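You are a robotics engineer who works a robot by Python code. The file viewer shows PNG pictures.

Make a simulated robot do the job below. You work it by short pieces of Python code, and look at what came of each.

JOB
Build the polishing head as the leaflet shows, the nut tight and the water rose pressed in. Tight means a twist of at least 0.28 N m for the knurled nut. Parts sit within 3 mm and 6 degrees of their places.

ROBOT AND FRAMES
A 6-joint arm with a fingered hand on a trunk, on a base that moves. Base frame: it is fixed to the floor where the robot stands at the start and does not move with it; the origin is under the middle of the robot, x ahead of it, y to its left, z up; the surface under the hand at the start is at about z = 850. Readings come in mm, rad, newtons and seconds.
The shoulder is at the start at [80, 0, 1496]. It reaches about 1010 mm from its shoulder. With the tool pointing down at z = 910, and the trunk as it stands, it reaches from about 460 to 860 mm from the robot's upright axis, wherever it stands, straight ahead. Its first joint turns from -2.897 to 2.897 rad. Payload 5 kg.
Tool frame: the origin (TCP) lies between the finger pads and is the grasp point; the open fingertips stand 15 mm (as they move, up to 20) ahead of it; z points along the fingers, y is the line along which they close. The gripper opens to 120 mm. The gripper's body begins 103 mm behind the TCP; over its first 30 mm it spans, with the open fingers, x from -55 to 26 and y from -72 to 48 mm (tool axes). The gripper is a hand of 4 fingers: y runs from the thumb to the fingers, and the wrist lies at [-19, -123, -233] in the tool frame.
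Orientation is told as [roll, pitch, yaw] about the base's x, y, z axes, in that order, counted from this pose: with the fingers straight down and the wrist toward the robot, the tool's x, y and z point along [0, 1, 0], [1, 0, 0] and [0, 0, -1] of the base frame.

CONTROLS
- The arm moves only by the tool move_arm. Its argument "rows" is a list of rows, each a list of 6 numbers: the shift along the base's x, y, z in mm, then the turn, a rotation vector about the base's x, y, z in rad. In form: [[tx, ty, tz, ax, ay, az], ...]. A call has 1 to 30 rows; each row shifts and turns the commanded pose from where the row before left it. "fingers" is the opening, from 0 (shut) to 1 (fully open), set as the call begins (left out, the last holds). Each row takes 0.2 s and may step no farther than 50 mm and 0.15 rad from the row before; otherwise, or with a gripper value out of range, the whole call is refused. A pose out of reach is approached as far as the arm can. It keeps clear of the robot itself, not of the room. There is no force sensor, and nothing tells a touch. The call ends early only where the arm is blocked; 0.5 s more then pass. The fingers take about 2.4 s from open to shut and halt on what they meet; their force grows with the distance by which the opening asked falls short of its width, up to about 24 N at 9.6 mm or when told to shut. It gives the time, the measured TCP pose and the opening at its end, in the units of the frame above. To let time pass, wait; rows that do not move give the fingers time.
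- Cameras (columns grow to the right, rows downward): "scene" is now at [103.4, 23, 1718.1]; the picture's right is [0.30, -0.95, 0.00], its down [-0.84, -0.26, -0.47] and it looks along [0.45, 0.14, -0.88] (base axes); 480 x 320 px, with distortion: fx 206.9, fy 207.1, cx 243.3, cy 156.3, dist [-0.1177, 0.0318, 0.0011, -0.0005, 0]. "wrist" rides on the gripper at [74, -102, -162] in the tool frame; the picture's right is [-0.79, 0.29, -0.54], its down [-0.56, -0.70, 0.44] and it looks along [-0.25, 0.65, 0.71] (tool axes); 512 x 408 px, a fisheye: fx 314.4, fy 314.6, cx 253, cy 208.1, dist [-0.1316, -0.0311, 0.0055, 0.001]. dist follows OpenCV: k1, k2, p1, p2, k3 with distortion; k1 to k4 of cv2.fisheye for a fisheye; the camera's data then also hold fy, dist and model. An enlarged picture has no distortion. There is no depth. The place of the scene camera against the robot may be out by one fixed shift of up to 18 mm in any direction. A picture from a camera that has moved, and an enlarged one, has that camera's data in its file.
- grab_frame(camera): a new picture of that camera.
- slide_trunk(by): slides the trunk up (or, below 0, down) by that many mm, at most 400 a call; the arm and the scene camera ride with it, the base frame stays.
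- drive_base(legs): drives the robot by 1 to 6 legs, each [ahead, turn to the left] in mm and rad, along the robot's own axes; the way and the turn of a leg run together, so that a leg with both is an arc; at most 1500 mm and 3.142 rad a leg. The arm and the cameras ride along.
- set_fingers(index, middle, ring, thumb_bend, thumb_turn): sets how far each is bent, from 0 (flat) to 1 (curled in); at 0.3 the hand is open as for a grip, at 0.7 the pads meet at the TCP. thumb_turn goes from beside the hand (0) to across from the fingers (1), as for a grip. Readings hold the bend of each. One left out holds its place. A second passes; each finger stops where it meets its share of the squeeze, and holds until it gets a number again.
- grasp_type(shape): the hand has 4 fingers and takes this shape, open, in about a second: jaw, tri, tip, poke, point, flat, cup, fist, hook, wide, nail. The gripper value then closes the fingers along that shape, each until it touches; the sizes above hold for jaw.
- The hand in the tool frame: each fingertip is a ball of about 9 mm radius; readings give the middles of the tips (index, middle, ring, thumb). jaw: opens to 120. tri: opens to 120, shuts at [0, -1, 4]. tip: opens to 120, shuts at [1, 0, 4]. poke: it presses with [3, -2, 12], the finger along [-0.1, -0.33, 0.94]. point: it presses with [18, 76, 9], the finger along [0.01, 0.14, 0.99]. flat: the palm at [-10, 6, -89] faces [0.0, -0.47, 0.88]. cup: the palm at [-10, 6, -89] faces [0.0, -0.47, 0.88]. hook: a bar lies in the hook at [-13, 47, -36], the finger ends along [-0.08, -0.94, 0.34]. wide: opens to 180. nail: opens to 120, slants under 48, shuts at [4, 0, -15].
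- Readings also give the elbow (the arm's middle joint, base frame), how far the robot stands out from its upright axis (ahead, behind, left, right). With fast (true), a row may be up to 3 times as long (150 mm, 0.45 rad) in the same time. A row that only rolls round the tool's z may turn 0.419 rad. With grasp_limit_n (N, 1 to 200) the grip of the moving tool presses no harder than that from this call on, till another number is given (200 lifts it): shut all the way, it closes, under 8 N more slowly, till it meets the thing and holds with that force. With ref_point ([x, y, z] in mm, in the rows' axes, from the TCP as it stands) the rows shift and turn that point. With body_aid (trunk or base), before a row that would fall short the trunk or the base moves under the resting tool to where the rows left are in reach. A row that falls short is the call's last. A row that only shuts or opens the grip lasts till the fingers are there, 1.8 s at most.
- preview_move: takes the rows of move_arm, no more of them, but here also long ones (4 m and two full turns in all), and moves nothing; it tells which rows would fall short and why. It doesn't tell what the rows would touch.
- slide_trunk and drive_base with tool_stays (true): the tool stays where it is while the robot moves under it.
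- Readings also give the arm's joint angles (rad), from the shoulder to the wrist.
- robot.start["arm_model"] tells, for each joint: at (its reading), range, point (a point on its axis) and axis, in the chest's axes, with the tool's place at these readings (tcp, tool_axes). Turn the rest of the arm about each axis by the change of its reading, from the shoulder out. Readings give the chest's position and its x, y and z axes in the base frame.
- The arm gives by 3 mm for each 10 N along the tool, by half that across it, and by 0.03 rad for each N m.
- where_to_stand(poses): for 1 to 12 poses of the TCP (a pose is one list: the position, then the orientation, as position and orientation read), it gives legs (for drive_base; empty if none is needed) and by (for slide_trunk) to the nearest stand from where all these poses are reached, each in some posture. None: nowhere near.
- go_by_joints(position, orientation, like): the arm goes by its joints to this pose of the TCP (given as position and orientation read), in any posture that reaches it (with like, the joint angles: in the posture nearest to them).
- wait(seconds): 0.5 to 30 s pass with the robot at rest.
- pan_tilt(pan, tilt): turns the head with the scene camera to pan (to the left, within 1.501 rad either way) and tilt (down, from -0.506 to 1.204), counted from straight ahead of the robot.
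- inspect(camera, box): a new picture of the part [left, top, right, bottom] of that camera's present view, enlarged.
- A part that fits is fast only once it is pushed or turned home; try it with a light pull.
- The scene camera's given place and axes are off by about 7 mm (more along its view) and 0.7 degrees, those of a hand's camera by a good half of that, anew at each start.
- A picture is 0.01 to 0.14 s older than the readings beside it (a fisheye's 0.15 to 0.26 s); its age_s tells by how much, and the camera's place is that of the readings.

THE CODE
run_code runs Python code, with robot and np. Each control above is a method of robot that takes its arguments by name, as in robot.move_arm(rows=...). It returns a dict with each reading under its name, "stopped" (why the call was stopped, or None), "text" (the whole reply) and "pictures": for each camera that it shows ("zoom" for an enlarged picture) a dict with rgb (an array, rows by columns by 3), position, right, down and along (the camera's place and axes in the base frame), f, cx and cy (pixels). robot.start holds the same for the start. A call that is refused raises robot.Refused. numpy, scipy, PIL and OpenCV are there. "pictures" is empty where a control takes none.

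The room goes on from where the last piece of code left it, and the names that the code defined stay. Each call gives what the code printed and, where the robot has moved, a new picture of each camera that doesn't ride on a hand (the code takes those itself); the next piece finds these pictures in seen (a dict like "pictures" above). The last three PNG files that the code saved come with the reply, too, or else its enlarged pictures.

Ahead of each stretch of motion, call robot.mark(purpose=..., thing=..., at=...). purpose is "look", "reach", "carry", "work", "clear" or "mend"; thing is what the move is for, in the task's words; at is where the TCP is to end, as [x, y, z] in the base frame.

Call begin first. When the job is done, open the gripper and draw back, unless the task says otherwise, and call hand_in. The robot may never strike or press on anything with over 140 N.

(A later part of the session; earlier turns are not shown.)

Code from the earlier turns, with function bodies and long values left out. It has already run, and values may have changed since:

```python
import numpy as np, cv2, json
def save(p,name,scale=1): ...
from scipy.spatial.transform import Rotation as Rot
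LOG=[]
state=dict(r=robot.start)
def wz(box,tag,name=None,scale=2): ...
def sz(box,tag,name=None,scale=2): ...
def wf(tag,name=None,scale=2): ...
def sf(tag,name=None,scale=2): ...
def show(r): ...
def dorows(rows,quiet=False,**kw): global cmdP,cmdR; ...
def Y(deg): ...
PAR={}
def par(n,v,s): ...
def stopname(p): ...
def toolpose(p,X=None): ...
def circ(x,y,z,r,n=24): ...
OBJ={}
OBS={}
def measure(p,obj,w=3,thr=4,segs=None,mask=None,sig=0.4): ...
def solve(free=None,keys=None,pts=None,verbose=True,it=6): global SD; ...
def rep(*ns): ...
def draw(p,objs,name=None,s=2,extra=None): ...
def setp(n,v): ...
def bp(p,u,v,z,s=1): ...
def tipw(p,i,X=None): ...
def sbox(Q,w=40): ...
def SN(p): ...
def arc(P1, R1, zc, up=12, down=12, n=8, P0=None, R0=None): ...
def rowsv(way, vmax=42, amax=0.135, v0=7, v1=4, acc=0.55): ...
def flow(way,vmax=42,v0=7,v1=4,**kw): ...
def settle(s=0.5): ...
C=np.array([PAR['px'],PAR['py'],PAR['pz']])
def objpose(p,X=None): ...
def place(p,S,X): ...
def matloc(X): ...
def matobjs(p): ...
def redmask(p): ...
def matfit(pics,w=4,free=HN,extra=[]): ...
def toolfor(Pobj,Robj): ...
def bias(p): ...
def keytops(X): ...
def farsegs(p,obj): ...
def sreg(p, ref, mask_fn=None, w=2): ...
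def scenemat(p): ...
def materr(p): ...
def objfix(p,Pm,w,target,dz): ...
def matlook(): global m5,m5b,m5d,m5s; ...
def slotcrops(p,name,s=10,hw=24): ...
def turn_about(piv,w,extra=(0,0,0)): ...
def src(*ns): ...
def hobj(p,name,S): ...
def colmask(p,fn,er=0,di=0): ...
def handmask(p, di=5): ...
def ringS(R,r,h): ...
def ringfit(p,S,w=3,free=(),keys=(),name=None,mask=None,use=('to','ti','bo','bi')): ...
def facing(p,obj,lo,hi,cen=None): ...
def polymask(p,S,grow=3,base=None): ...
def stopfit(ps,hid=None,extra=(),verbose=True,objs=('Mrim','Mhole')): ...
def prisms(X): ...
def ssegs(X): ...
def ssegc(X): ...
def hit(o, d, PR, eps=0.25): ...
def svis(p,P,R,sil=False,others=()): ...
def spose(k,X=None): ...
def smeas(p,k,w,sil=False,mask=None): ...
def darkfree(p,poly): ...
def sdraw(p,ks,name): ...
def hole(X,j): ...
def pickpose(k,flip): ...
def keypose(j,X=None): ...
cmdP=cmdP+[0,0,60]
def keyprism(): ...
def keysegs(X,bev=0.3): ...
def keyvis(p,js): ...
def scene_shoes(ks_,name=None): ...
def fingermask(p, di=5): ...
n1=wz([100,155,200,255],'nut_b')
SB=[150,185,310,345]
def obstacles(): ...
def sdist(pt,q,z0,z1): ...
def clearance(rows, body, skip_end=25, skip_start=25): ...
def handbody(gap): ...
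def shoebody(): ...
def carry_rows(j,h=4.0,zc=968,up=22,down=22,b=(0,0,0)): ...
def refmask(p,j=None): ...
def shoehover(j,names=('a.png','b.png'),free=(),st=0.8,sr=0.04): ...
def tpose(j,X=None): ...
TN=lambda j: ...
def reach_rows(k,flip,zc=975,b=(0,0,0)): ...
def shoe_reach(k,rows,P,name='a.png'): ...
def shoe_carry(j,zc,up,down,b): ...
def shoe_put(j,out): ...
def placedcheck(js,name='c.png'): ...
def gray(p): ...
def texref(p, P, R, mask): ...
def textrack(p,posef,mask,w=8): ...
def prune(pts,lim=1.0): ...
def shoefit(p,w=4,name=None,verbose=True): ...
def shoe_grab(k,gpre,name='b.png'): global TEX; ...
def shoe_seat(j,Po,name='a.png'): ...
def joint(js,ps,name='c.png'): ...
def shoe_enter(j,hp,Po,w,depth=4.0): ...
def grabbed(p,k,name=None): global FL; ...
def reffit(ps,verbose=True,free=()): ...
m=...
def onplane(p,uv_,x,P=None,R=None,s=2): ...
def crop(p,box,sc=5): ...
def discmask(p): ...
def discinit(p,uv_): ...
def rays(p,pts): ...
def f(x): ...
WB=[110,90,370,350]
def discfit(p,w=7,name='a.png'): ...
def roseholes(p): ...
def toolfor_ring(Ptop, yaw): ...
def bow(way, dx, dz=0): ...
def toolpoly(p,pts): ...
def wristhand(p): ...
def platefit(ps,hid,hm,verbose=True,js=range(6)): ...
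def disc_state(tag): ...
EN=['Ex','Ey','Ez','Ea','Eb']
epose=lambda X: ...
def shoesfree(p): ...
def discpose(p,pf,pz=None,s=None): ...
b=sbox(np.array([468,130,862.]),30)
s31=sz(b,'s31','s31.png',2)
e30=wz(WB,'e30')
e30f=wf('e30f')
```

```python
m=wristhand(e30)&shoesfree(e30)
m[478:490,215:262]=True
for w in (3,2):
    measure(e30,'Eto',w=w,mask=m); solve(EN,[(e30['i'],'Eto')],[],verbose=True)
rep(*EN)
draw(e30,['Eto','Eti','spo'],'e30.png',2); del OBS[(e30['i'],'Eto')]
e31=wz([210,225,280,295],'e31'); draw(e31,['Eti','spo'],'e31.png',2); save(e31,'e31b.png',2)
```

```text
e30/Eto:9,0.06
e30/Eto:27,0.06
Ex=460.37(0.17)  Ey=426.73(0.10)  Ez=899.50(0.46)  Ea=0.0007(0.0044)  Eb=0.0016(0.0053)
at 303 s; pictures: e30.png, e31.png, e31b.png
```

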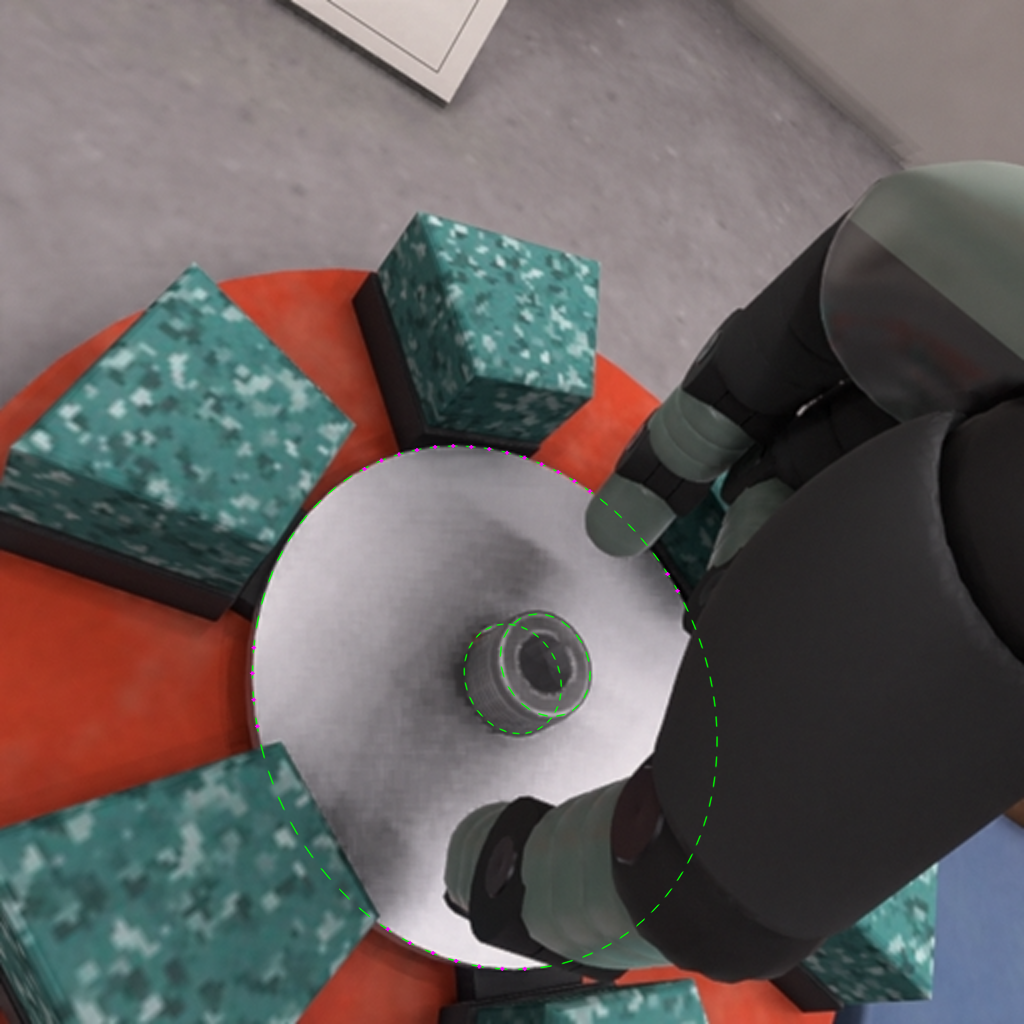

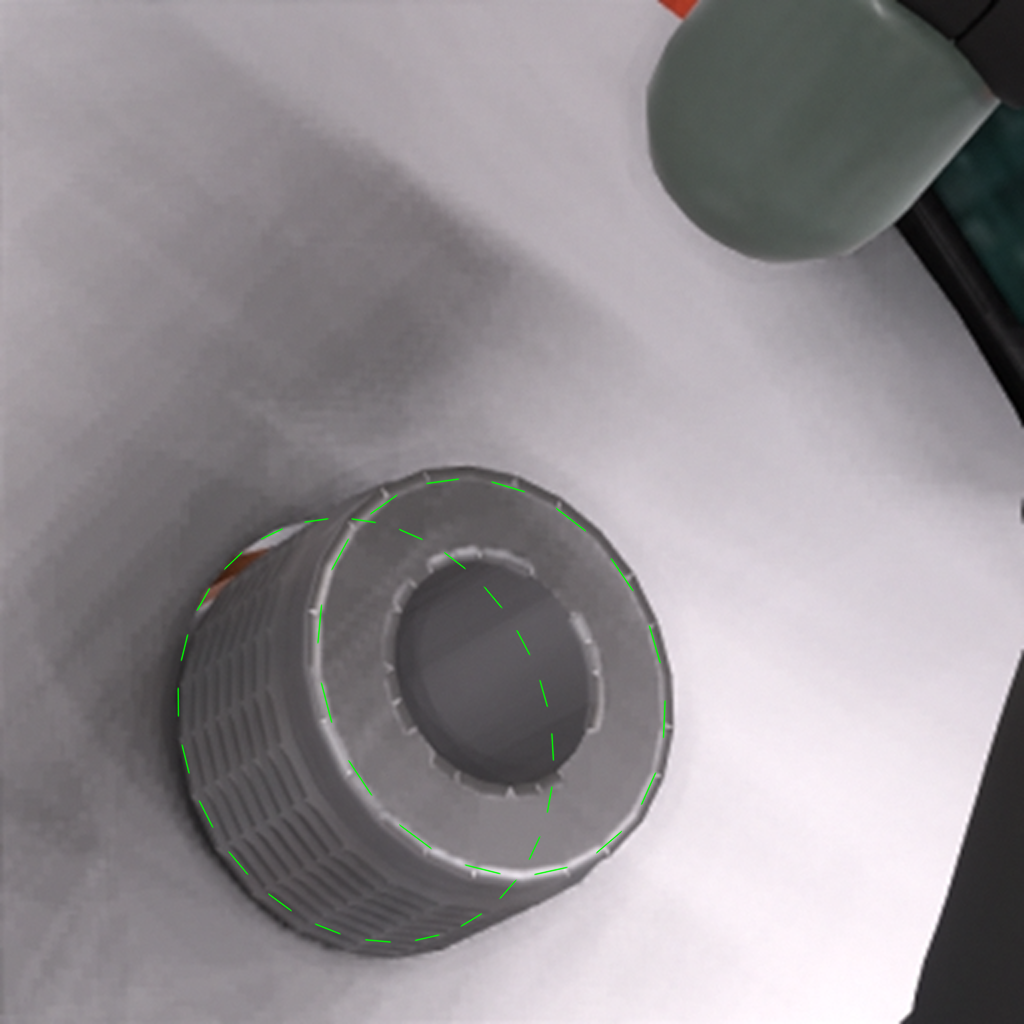

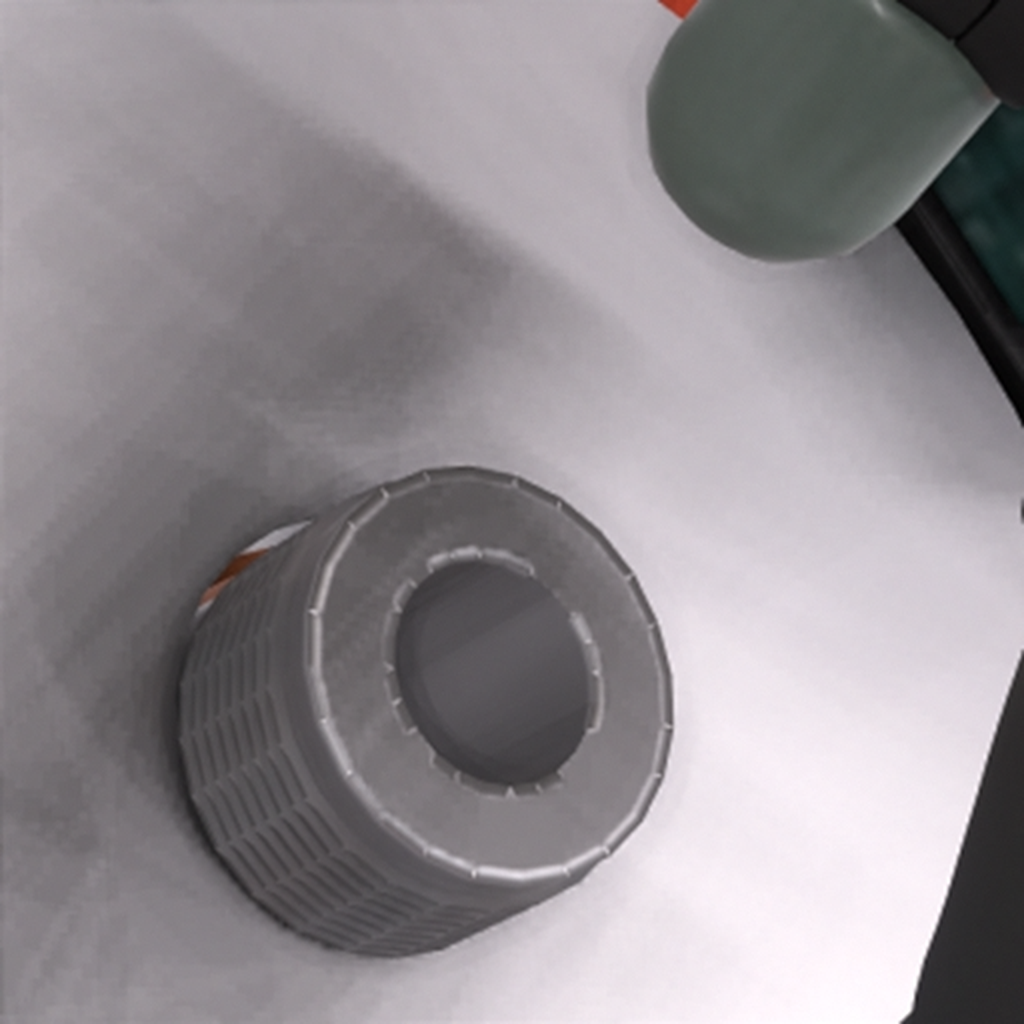

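```python
def poly12(x,y,z,R,a0,n=12):
    a=a0+np.arange(n+1)*2*np.pi/n; V=np.stack([x+R*np.cos(a),y+R*np.sin(a),np.full(n+1,z)],1); return np.stack([V[:-1],V[1:]],1)
V=np.array([bp(n1,u,v,865.0,2) for u,v in [(292,236),(440,234),(580,291),(680,394),(714,517),(678,636),(572,720),(420,742),(258,687),(143,568),(108,430),(170,307)]])
c=V.mean(0); print(c,np.round(np.linalg.norm((V-c)[:,:2],axis=1),1),np.round(np.degrees(np.arctan2(*(V-c)[:,1::-1].T))%30,1))
a0=np.radians(np.median(np.degrees(np.arctan2(*(V-c)[:,1::-1].T))%30))
par('Nx',c[0],2);par('Ny',c[1],2);par('Nh',9,2);par('NR',22,1);par('Nr',12.3,1);par('Na',a0,0.05)
OBJ['Nto']=lambda X: poly12(X['Nx'],X['Ny'],855.9+X['Nh'],X['NR'],X['Na'])
OBJ['Nbo']=lambda X: poly12(X['Nx'],X['Ny'],855.9,X['NR'],X['Na'])
OBJ['Nti']=lambda X: circ(X['Nx'],X['Ny'],855.9+X['Nh'],X['Nr'])
OBJ['Nbi']=lambda X: circ(X['Nx'],X['Ny'],855.9,X['Nr'])
for w in (8,4,2.5):
    ks=[]
    for p in (n1,s31):
        ww=w if p is n1 else min(w,4)
        measure(p,'Nto',w=ww); measure(p,'Nbo',w=ww,segs=facing(p,'Nbo',0.3,1)); ks+=[(p['i'],'Nto'),(p['i'],'Nbo')]
        measure(p,'Nti',w=ww,segs=facing(p,'Nti',0.3,1)); measure(p,'Nbi',w=ww,segs=facing(p,'Nbi',-1,-0.6)); ks+=[(p['i'],'Nti'),(p['i'],'Nbi')]
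    measure(s31,'aout',w=min(w,4)); measure(s31,'ain',w=min(w,4)); ks+=[(s31['i'],'aout'),(s31['i'],'ain')]
    solve(['Nx','Ny','Nh','NR','Nr','Na']+['c'+stopname(s31)+k for k in 'xyz'],ks,[],verbose=w<3)
rep('Nx','Ny','Nh','NR','Nr','Na',*['c'+stopname(s31)+k for k in 'xyz'])
draw(n1,['Nto','Nbo','Nti','Nbi'],'n1.png',2); draw(s31,['Nto','Nbo','Nti','aout','ain'],'s31.png',2)
print('bar',[np.round(bp(s31,u,v,863.7,2),1) for u,v in [(372,207),(409,212),(333,357),(372,363)]])
A=np.array([PAR['ax'],PAR['ay'],895.])
way=bow(arc(A,Y(60),962,up=28,down=8),25)
rows=rowsv(way); print(len(rows)); print(robot.preview_move(rows=rows)['text'])
```

```text
[472.86  98.61 865.  ] [22.  22.  22.  22.  21.8 21.9 22.  22.  21.9 21.8 22.1 21.8] [5.3 5.8 5.7 5.4 5.5 5.3 5.3 5.8 5.6 5.2 6.  5.5]
nut_b/Nto:48,0.27 nut_b/Nbo:16,0.35 nut_b/Nti:7,0.16 nut_b/Nbi:7,0.58 s31/Nto:24,0.46 s31/Nbo:10,0.20 s31/Nti:9,0.62 s31/Nbi:6,0.18 s31/aout:20,0.39 s31/ain:16,0.32
Nx=472.08(0.03)  Ny=98.50(0.02)  Nh=10.16(0.07)  NR=21.42(0.02)  Nr=13.07(0.02)  Na=0.0921(0.0056)  cs303.4x=0.08(0.13)  cs303.4y=0.06(0.06)  cs303.4z=-0.38(0.28)
bar [array([490.3, 172.5, 863.7]), array([492. , 161.7, 863.7]), array([441.9, 168.2, 863.7]), array([443.5, 157. , 863.7])]
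13
every row is in reach
fingertips at the last pose, as now bent (base frame): [[487.0, 201.0, 890.0], [474.0, 157.0, 951.0], [491.0, 143.0, 961.0], [446.0, 130.0, 891.0]]
at 303 s; pictures: scene, n1.png, s31.png
```

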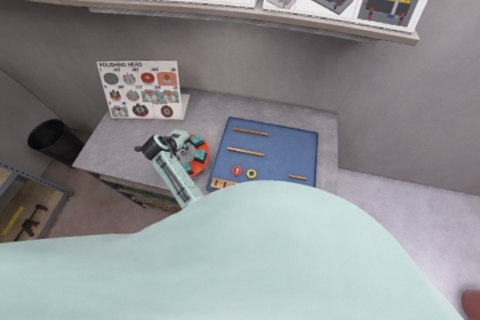

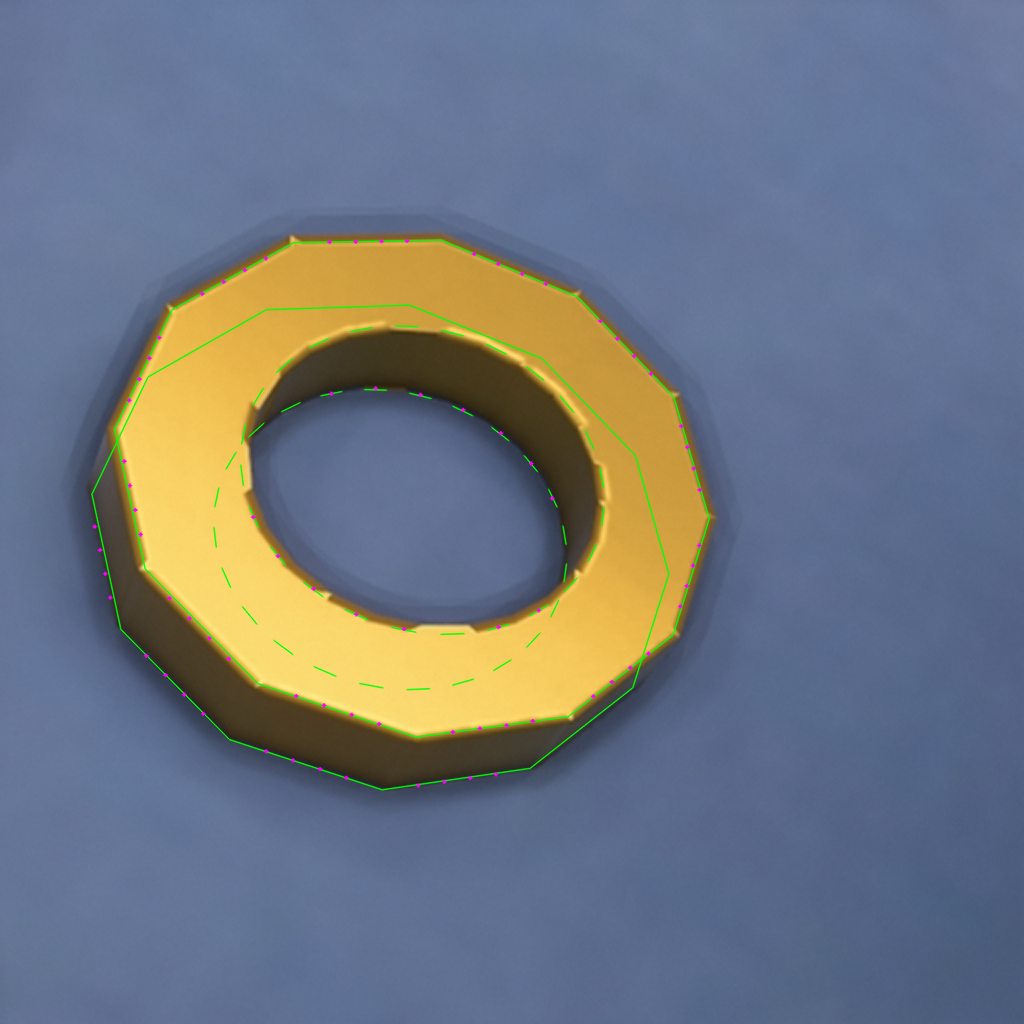

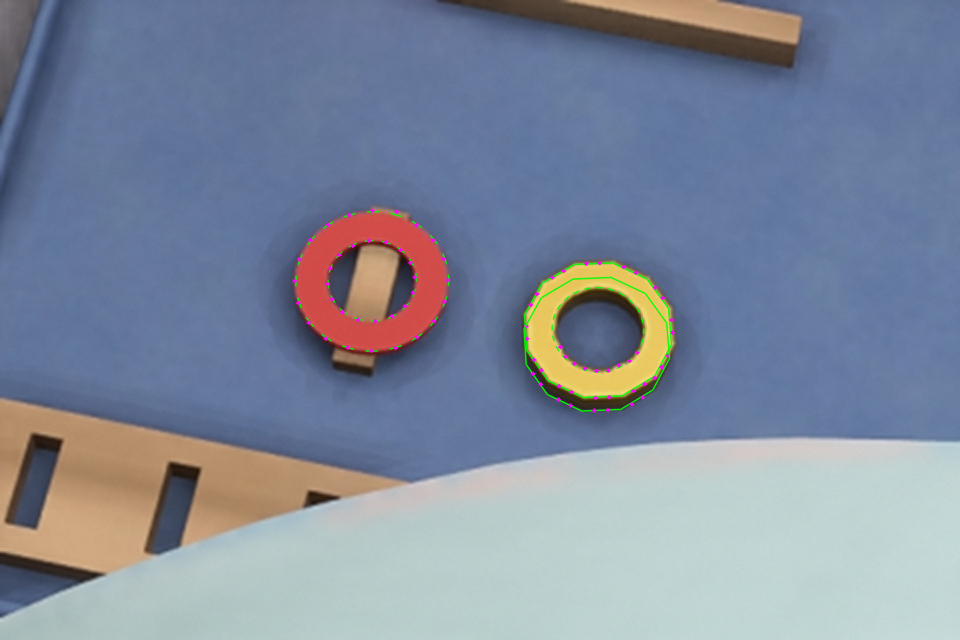

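```python
A=np.array([PAR['ax']-0.5,PAR['ay']-2.0,890.])
way=bow(arc(A,Y(65.25),960,up=26,down=6),12)
rows=rowsv(way); t=robot.preview_move(rows=rows)['text']; print(t)
P=cmdP.copy()
for w in rows: P=P+w[:3]; print(np.round(P),end=' ')
print()
last=None
for p in LOG:
    if p['cam']=='wrist' and p.get('tips') is not None:
        T=np.round(p['tips'],0)
        if abs(T[0][0]-11)<3 and T[1][2]>-5 and (last is None or np.abs(T-last).max()>1.5): print(p['tag'],np.round(p['tips'],1).tolist(),np.round(p['tcp'],1)); last=T
```

```text
every row is in reach
fingertips at the last pose, as now bent (base frame): [[483.0, 201.0, 885.0], [475.0, 156.0, 946.0], [493.0, 143.0, 956.0], [449.0, 126.0, 886.0]]
[454. 424. 941.] [455. 420. 958.] [460. 390. 963.] [464. 357. 964.] [469. 324. 962.] [472. 290. 960.] [474. 257. 954.] [474. 224. 946.] [471. 192. 932.] [469. 172. 917.] [467. 166. 903.] [466. 163. 895.] [466. 163. 890.] 
mat_above [[9.9, 65.1, 3.9], [-12.5, 58.8, 5.3], [-33.3, -9.0, -66.4], [0.2, -68.1, 2.9]] [553.7 156.7 923. ]
mat_pre [[11.0, 56.3, 4.9], [-10.6, 55.9, 5.6], [-32.6, -7.5, -64.7], [0.6, -56.4, 4.0]] [553.5 157.5 880.2]
mat_shut [[10.8, 51.0, 5.1], [-11.0, 49.2, 3.7], [-32.4, -8.0, -68.6], [0.4, -48.8, 4.2]] [553.3 157.7 878.8]
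mat_lift [[10.1, 49.9, 4.5], [-11.8, 49.0, 5.1], [-33.1, -5.2, -78.0], [-0.4, -47.4, 3.5]] [553.8 157.2 889.6]
mat_hover [[11.4, 48.7, 4.8], [-11.0, 48.7, 4.6], [-33.1, -5.2, -78.0], [0.4, -49.0, 3.3]] [379.8 419.3 900.2]
mat_rel [[10.9, 52.9, 5.0], [-11.5, 48.5, 4.9], [-33.1, -5.2, -78.0], [-0.6, -52.9, 4.2]] [378.2 420.1 895.2]
mat_rel [[10.6, 51.8, 5.4], [-12.1, 52.5, 5.1], [-33.1, -5.2, -78.0], [-0.6, -52.9, 4.2]] [378.6 419.3 889.3]
spacer_above [[11.0, 40.1, 4.6], [-10.4, 40.0, 4.3], [-32.8, -7.7, -64.3], [-0.4, -41.0, 3.6]] [461.4 229.1 899.2]
o2 [[11.3, 27.4, 5.1], [-10.7, 26.2, 5.3], [-32.8, -7.7, -64.3], [0.6, -33.7, 3.8]] [461.2 227.4 871. ]
o3 [[11.5, 27.0, 4.6], [-11.3, 27.9, 5.4], [-33.1, -4.7, -77.8], [-0.1, -31.9, 3.5]] [458.4 426.9 934.6]
o5 [[11.5, 27.0, 4.6], [-10.4, 27.0, 3.1], [-33.1, -4.7, -77.8], [1.5, -33.2, 2.6]] [460.9 427.  921.6]
o6 [[10.8, 26.1, 5.5], [-10.4, 27.0, 3.1], [-33.1, -4.7, -77.8], [0.1, -31.5, 4.6]] [461.1 426.9 897.8]
o7 [[11.8, 34.5, 4.1], [-11.1, 34.8, 4.3], [-33.1, -7.8, -65.6], [0.0, -35.4, 2.7]] [462.7 427.8 956.7]
shoe_pre [[10.7, 42.5, 5.4], [-11.2, 41.6, 3.4], [-32.4, -7.4, -65.2], [0.0, -42.5, 2.8]] [474.1   7.6 888.7]
shoe_shut [[11.5, 26.2, 5.4], [-11.3, 26.6, 3.9], [-33.3, -5.5, -77.2], [0.8, -30.9, 4.2]] [474.1   7.6 888.6]
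shoe_open [[10.6, 41.2, 4.5], [-10.9, 41.0, 5.3], [-33.4, -9.2, -65.7], [0.0, -41.4, 3.8]] [449.5 513.  916.8]
shoe_shut [[11.3, 25.6, 5.3], [-11.0, 26.9, 4.2], [-33.1, -7.4, -76.5], [0.1, -30.2, 3.5]] [ 592.9 -132.4  886. ]
shoe_hover [[11.3, 25.6, 5.3], [-11.0, 26.9, 4.2], [-33.1, -5.1, -77.5], [0.1, -30.2, 3.5]] [466.3 344.4 929.5]
shoe_open [[10.7, 40.2, 4.9], [-11.7, 39.6, 4.3], [-32.9, -7.7, -64.6], [-0.7, -42.8, 2.9]] [465.3 344.9 916.7]
shoe_shut [[11.2, 25.3, 4.3], [-12.4, 27.5, 3.7], [-33.0, -5.8, -76.6], [-0.1, -31.1, 3.2]] [584.1 -18.3 887.2]
shoe_open [[11.3, 40.0, 5.2], [-11.4, 41.0, 4.6], [-32.8, -9.0, -66.3], [0.3, -42.3, 3.9]] [389.  380.1 916.4]
shoe_shut [[11.5, 26.4, 5.2], [-10.6, 27.5, 4.1], [-32.9, -6.1, -77.5], [-0.6, -31.0, 3.0]] [659.9 -12.  888.8]
shoe_hover [[11.5, 26.4, 5.2], [-10.6, 27.5, 4.1], [-33.4, -4.8, -77.8], [1.6, -31.0, 2.9]] [383.2 462.3 929.2]
shoe_open [[12.2, 41.0, 4.9], [-11.0, 41.4, 4.7], [-33.3, -7.9, -65.9], [0.6, -42.1, 3.6]] [382.4 460.2 918.4]
shoe_shut [[10.8, 26.8, 4.5], [-12.6, 27.0, 4.2], [-32.7, -7.1, -74.9], [0.5, -31.3, 2.7]] [ 744.1 -118.6  887. ]
shoe_hover [[10.8, 26.8, 4.5], [-10.8, 27.5, 4.1], [-33.0, -5.0, -77.6], [-0.3, -31.0, 4.5]] [537.9 388.9 928.8]
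shoe_open [[10.7, 40.4, 4.8], [-11.2, 40.2, 4.4], [-33.1, -9.0, -64.7], [-0.1, -42.3, 3.1]] [534.7 389.4 916.4]
shoe_shut [[11.2, 26.4, 5.4], [-10.3, 27.1, 4.4], [-33.4, -5.9, -76.8], [0.2, -31.1, 2.8]] [733.6  -7.3 887.3]
shoe_open [[11.1, 41.3, 4.5], [-10.8, 41.3, 4.2], [-32.1, -8.2, -65.0], [0.0, -42.9, 3.0]] [528.8 476.7 917. ]
disc_pre [[9.8, 76.1, 1.1], [-14.6, 26.4, 0.6], [-33.1, -12.0, -73.4], [-0.9, -74.8, -0.1]] [481.9 -94.9 900.6]
at 303 s; pictures: scene
```

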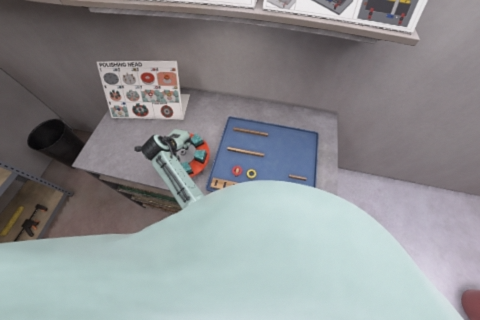

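```python
u65=np.array([np.cos(np.radians(65.25)),np.sin(np.radians(65.25)),0])
A=np.array([PAR['ax']-0.5,PAR['ay']-2.0,890.])+1.3*u65
robot.mark(purpose='reach',thing='red washer',at=[float(A[0]),float(A[1]),872.])
way=bow(arc(A,Y(65.25),960,up=26,down=6),12)
flow(way,quiet=True)
r=robot.grasp_type(shape='tri'); state['r']=r; show(r)
a1=wz(WB,'a1')
for w in (8,3):
    measure(a1,'aout',w=w,mask=wristhand(a1)); measure(a1,'ain',w=w,mask=wristhand(a1),segs=facing(a1,'ain',0.0,1))
    ks=[(a1['i'],'aout'),(a1['i'],'ain')]
    solve(SN(a1),ks,[],verbose=w<4)
rep(*SN(a1)); draw(a1,['aout','ain','Nto'],'a1.png',2); print(toolpose(a1)[0],bias(a1)[0],Rot.from_matrix(bias(a1)[1]).as_rotvec())
```

```text
t 307.4 stopped None pos [466.9, 166.3, 890.9] ori [0.002, 0.0, 1.138] gap 114.6
  cmd [466.82 163.89 890.  ] [0.   0.   1.14] err [0.08 2.41 0.9 ] [ 1.  2. -1.] tips [[10.9, 65.5, 4.9], [-11.4, 60.9, 4.3], [-32.8, -7.9, -66.2], [0.5, -68.8, 2.6]] chest [-0.4, -0.0, 1512.0]
a1/aout:13,0.11 a1/ain:5,0.12
s307.4x=-0.55(0.18)  s307.4y=0.18(0.16)  s307.4z=-0.32(0.33)  s307.4a=0.0002(0.0016)  s307.4b=0.0003(0.0016)  s307.4c=-0.0000(0.0016)
[466.71 165.22 891.19] [ 0.11 -1.33 -1.19] [-0. -0.  0.]
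at 307 s; pictures: scene, a1.png
```

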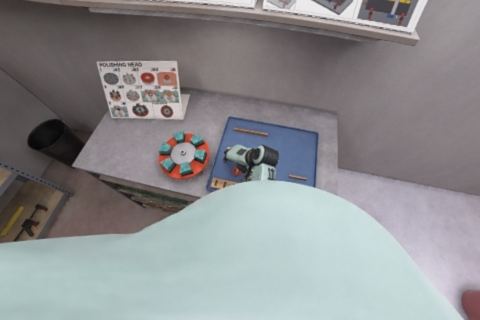

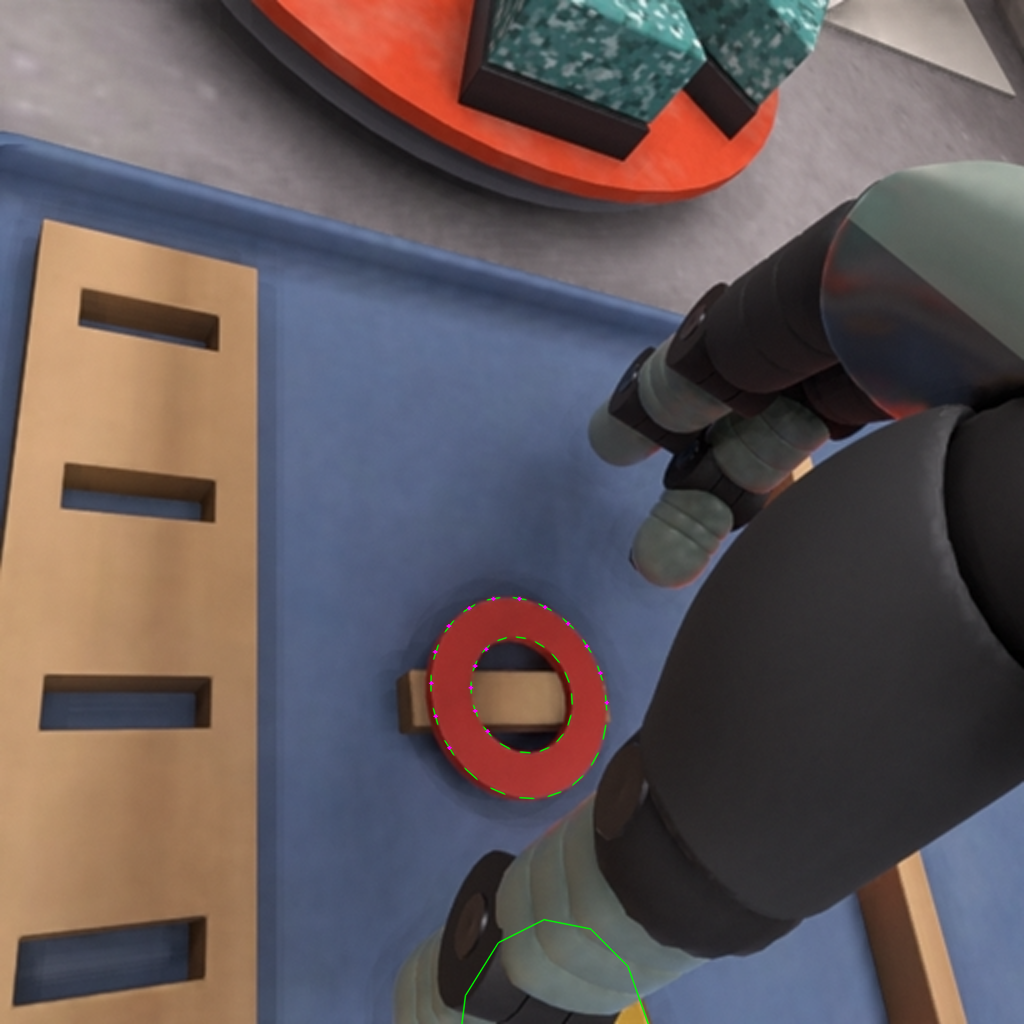

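```python
sH=sz(sbox(C+[0,0,15],45),'sH','sH.png',2)
tgt=np.array([PAR['ax'],PAR['ay'],871.9])+1.3*u65
d=tgt-toolpose(a1)[0]; print(d)
fr=np.array([0.1,0.15,0.2,0.2,0.15,0.12,0.08])
rows=[[float(d[0]*f),float(d[1]*f),float(d[2]*f),0,0,0] for f in fr]
dorows(rows,quiet=True,fingers=0.44,grasp_limit_n=10); settle()
a2=wz([190,190,320,320],'a2')
for w in (8,3):
    measure(a2,'aout',w=w,mask=handmask(a2)); measure(a2,'ain',w=w,mask=handmask(a2),segs=facing(a2,'ain',0.0,1))
    ks=[(a2['i'],'aout'),(a2['i'],'ain')]
    solve(SN(a2),ks,[],verbose=w<4)
rep(*SN(a2)); draw(a2,['aout','ain','Nto'],'a2.png',2); print(toolpose(a2)[0],tgt,[np.round(tipw(a2,i),1) for i in (0,1,3)])
```

```text
[  0.61   0.67 -19.29]
t 309.8 stopped None pos [466.1, 166.0, 871.8] ori [0.001, 0.0, 1.136] gap 50.3
  cmd [467.43 164.55 870.71] [0.   0.   1.14] err [-1.33  1.45  1.09] [ 0.  1. -3.] tips [[10.4, 36.4, 4.8], [-11.1, 35.5, 5.1], [-32.3, -7.7, -64.4], [0.5, -35.4, 3.7]] chest [-0.9, -0.1, 1512.0]
a2/aout:18,0.27 a2/ain:1,1.52
s309.8x=0.41(0.12)  s309.8y=-1.13(0.09)  s309.8z=-0.56(0.21)  s309.8a=-0.0001(0.0016)  s309.8b=0.0003(0.0016)  s309.8c=0.0000(0.0016)
[467.41 164.77 871.02] [467.32 165.89 871.9 ] [array([473.3, 202.2, 866.2]), array([492.4, 192.3, 865.9]), array([452.1, 132.9, 867.3])]
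at 310 s; pictures: scene, sH.png, a2.png
```

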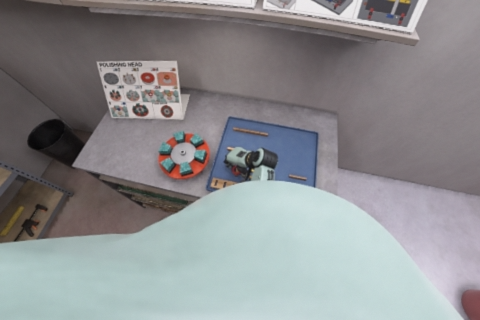

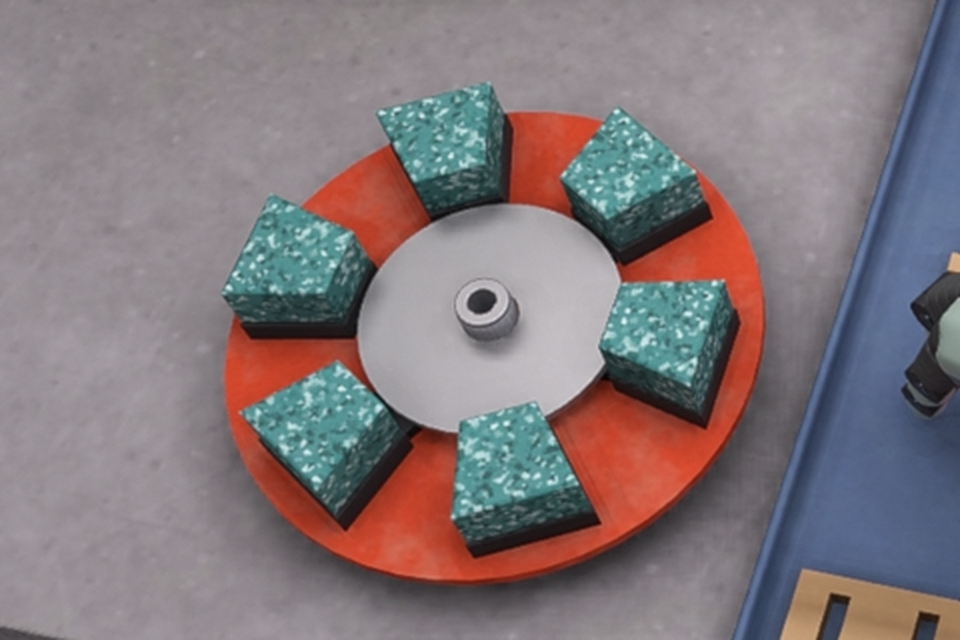

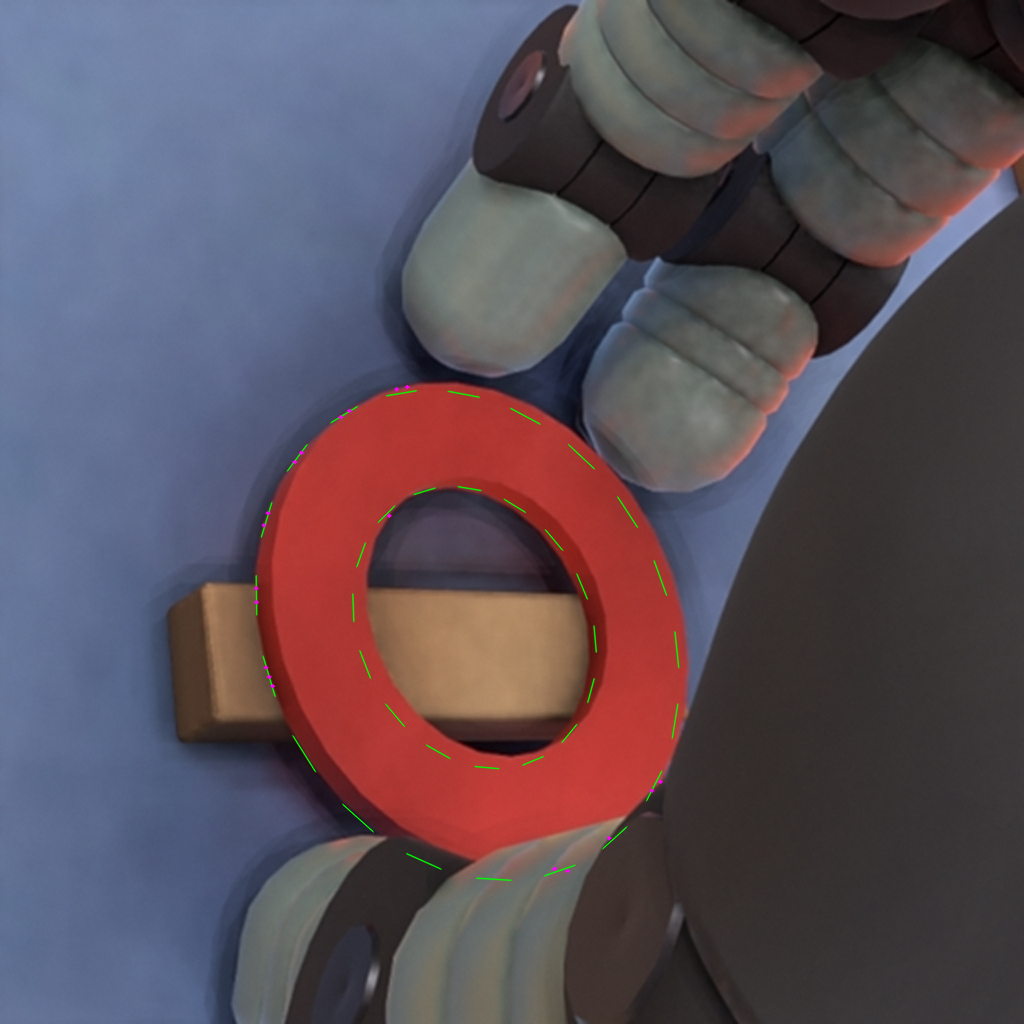

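```python
par('ah',3,0.5)
OBJ['abo']=lambda X: circ(X['ax'],X['ay'],X['az']-X['ah'],X['aR'])
OBJ['abi']=lambda X: circ(X['ax'],X['ay'],X['az']-X['ah'],X['ar'])
def redmask(p,g=10):
    im=cv2.GaussianBlur(p['rgb'],(0,0),1).astype(float); m=((im[...,0]>1.8*im[...,1])&(im[...,0]>60)).astype(np.uint8)
    return cv2.dilate(m,np.ones((2*g+1,2*g+1),np.uint8))>0
def afit(p,m,free=()):
    for w in (9,4,2.5):
        measure(p,'aout',w=w,mask=m,segs=facing(p,'aout',-1,-0.1)); measure(p,'abo',w=w,mask=m,segs=facing(p,'abo',0.15,1))
        measure(p,'ain',w=w,mask=m,segs=facing(p,'ain',0.15,1)); measure(p,'abi',w=w,mask=m,segs=facing(p,'abi',-1,-0.3))
        ks=[(p['i'],o) for o in ('aout','abo','ain','abi')]
        solve(SN(p)+list(free),ks,[],verbose=w<3)
    rep(*SN(p),*free)
for n in SN(a2): PAR[n]=0.
m=darkfree(a2,[(230,1024),(230,825),(470,850),(620,805),(675,740),(700,600),(1024,170),(1024,1024)])
afit(a2,m,['ah']); draw(a2,['aout','ain','abo','abi'],'a2.png',2); print(toolpose(a2)[0],tgt,[np.round(tipw(a2,i),1) for i in (0,1,3)])
```

```text
a2/aout:3,1.48 a2/abo:7,0.32 a2/ain:2,1.61 a2/abi:7,0.47
s309.8x=0.18(0.14)  s309.8y=0.18(0.10)  s309.8z=-1.86(0.22)  s309.8a=-0.0008(0.0015)  s309.8b=0.0018(0.0015)  s309.8c=-0.0000(0.0016)  ah=3.95(0.13)
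[467.18 166.07 869.72] [467.32 165.89 871.9 ] [array([473. , 203.5, 864.9]), array([492.2, 193.6, 864.5]), array([451.8, 134.2, 866.1])]
at 310 s; pictures: a2.png
```

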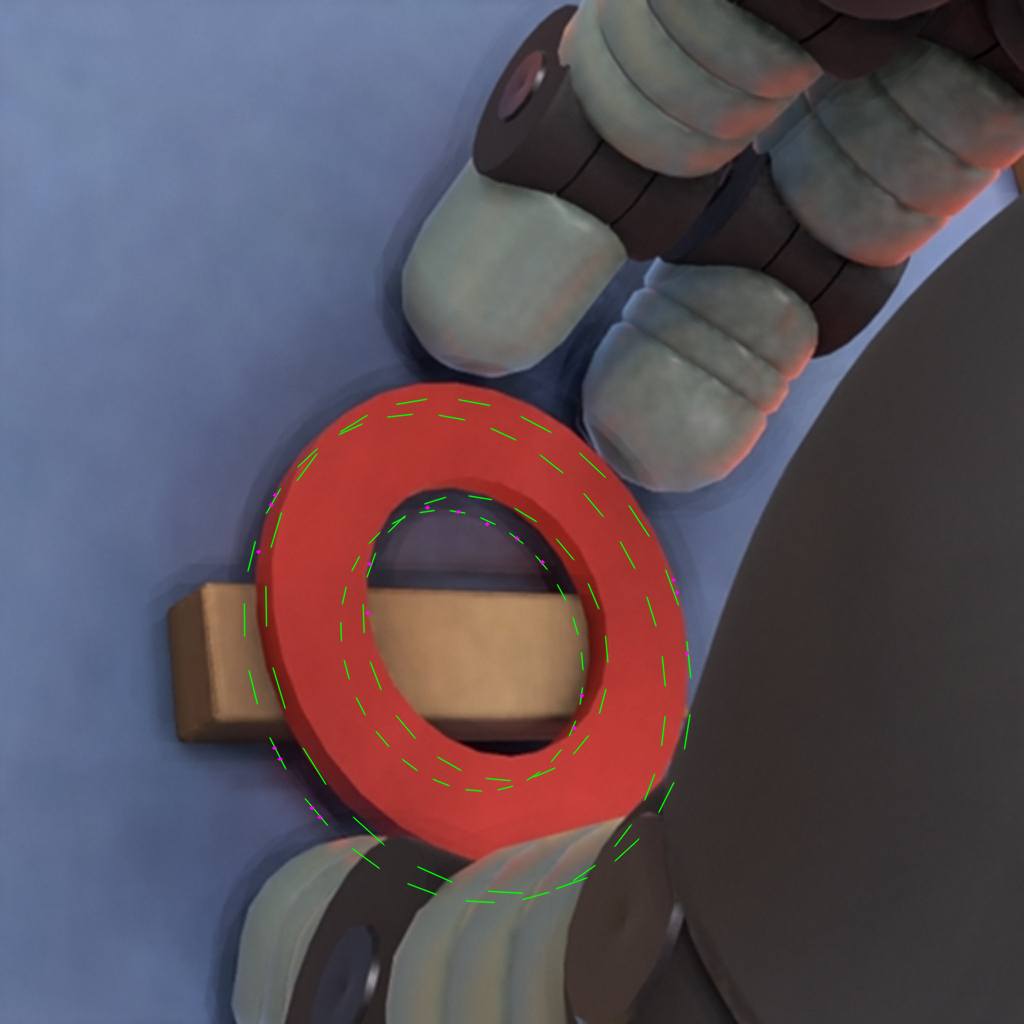

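```python
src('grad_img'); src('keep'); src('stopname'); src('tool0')
def colour(p,kind):
    im=cv2.GaussianBlur(p['rgb'],(0,0),0.6).astype(float)+4; R_,G_,B_=im[...,0],im[...,1],im[...,2]
    if kind=='red': s=np.clip((R_/G_-1.5)/0.8,0,1)
    if kind=='yellow': s=np.clip((np.minimum(R_,G_*1.35)/B_-1.25)/0.5,0,1)*(G_/R_>0.55)
    if kind=='blue': s=np.clip((B_/R_-1.7)/0.8,0,1)
    q={k:v for k,v in p.items() if k not in ('g','gi','grad','_g')}; q['rgb']=np.repeat((s*200).astype(np.uint8)[...,None],3,2); return q
save(colour(a2,'red'),'a2r.png',1); print(a2.keys())
```

```text
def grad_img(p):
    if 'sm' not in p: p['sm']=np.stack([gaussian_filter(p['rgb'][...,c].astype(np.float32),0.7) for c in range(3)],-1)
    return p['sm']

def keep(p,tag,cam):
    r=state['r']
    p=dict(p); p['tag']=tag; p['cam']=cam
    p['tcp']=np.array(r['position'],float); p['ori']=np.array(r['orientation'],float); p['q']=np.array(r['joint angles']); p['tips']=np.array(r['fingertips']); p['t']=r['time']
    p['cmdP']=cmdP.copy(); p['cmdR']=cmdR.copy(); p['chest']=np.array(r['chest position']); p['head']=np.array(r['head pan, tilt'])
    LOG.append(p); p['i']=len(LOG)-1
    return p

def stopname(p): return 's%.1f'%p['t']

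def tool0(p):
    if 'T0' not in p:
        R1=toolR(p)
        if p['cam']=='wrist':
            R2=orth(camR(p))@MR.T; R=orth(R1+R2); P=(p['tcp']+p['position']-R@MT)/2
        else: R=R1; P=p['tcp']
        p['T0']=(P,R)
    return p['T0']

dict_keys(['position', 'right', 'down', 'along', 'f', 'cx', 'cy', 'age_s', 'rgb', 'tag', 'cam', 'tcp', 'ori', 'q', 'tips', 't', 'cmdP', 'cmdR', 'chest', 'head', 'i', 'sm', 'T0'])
at 310 s; pictures: a2r.png
```

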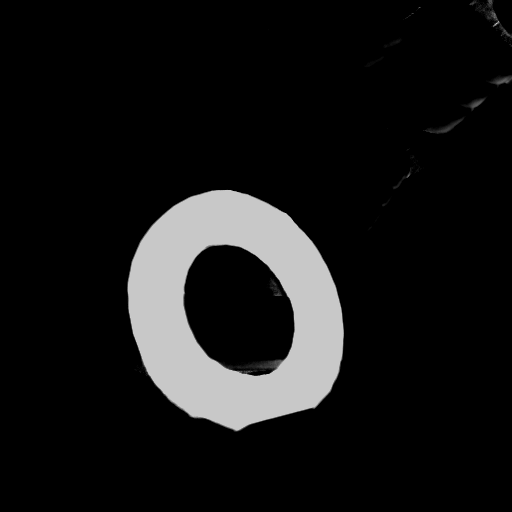

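```python
_col=colour
def colour(p,kind):
    q=_col(p,kind); q.pop('sm',None); return q
for n in SN(a2): PAR[n]=0.
setp('ah',3)
m=darkfree(a2,[(360,1024),(370,820),(470,840),(615,795),(640,830),(640,1024)])
q=colour(a2,'red')
for w in (14,6):
    measure(q,'aout',w=w,mask=m,segs=facing(q,'aout',-1,-0.1)); measure(q,'abo',w=w,mask=m,segs=facing(q,'abo',0.15,1))
    measure(q,'ain',w=w,mask=m,segs=facing(q,'ain',0.15,1)); measure(q,'abi',w=w,mask=m,segs=facing(q,'abi',-1,-0.3))
    solve(SN(q),[(q['i'],o) for o in ('aout','abo','ain','abi')],[],verbose=False)
afit(q,m,['ah']); draw(a2,['aout','ain','abo','abi'],'a2.png',2); print(toolpose(a2)[0],tgt,[np.round(tipw(a2,i),1) for i in (0,1,3)])
```

```text
a2/aout:18,0.32 a2/abo:12,0.51 a2/ain:8,0.15 a2/abi:11,0.50
s309.8x=-1.31(0.10)  s309.8y=-2.39(0.07)  s309.8z=-0.10(0.16)  s309.8a=-0.0010(0.0014)  s309.8b=-0.0024(0.0014)  s309.8c=-0.0000(0.0016)  ah=3.11(0.06)
[465.69 163.5  871.48] [467.32 165.89 871.9 ] [array([471.6, 200.9, 866.7]), array([490.7, 191. , 866.4]), array([450.3, 131.6, 867.8])]
at 310 s; pictures: a2.png
```

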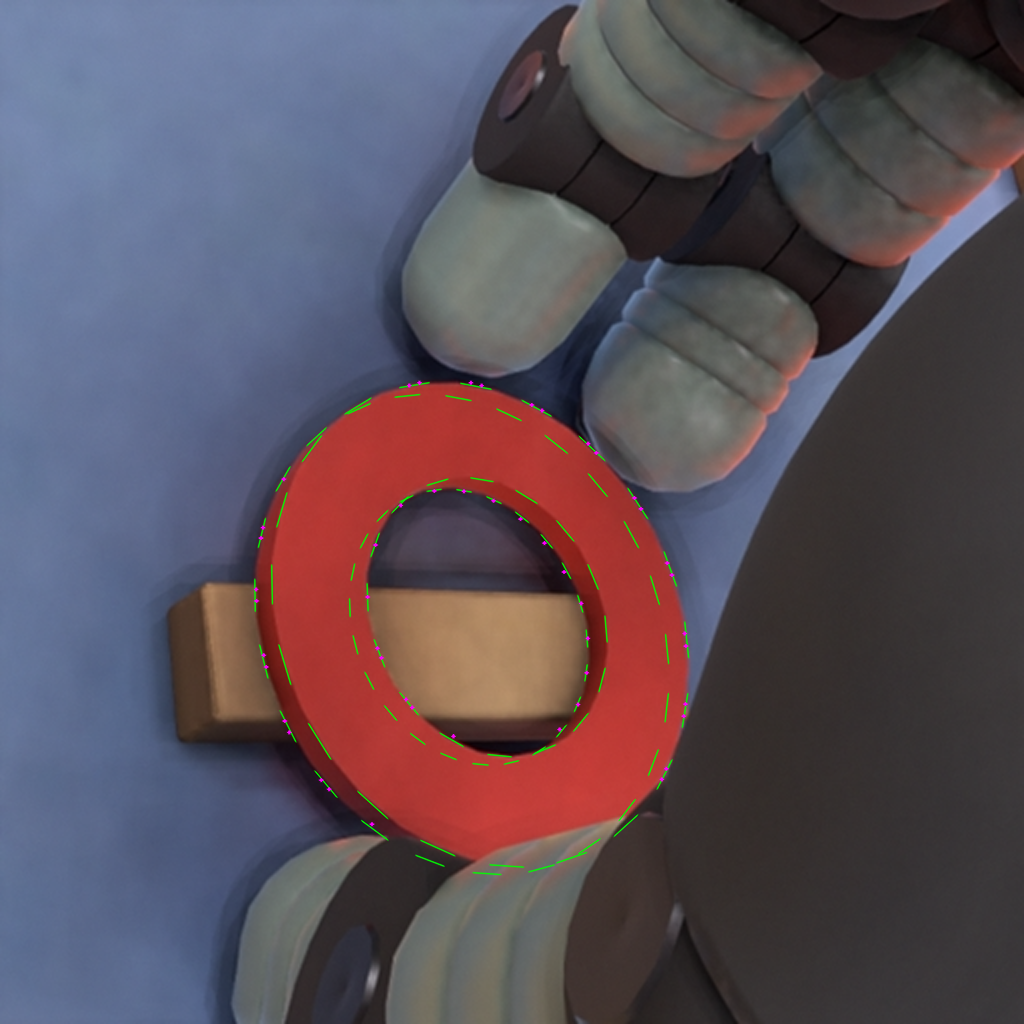

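```python
dorows([[0.4,0.7,0.2,0,0,0],[0.4,0.7,0.1,0,0,0],[0,0,0,0,0,0],[0,0,0,0,0,0]],quiet=True,fingers=0.0,grasp_limit_n=10); settle()
a3=wz([190,190,320,320],'a3','a3.png')
```

```text
t 311.6 stopped None pos [466.8, 166.9, 870.6] ori [0.001, 0.0, 1.138] gap 34.1
  cmd [468.23 165.95 871.01] [0.   0.   1.14] err [-1.43  0.95 -0.41] [ 0.  1. -1.] tips [[10.8, 24.8, 4.6], [-11.3, 25.0, 5.1], [-32.8, -7.7, -72.3], [0.0, -29.4, 4.2]] chest [-0.9, -0.2, 1512.0]
at 312 s; pictures: scene, a3.png
```

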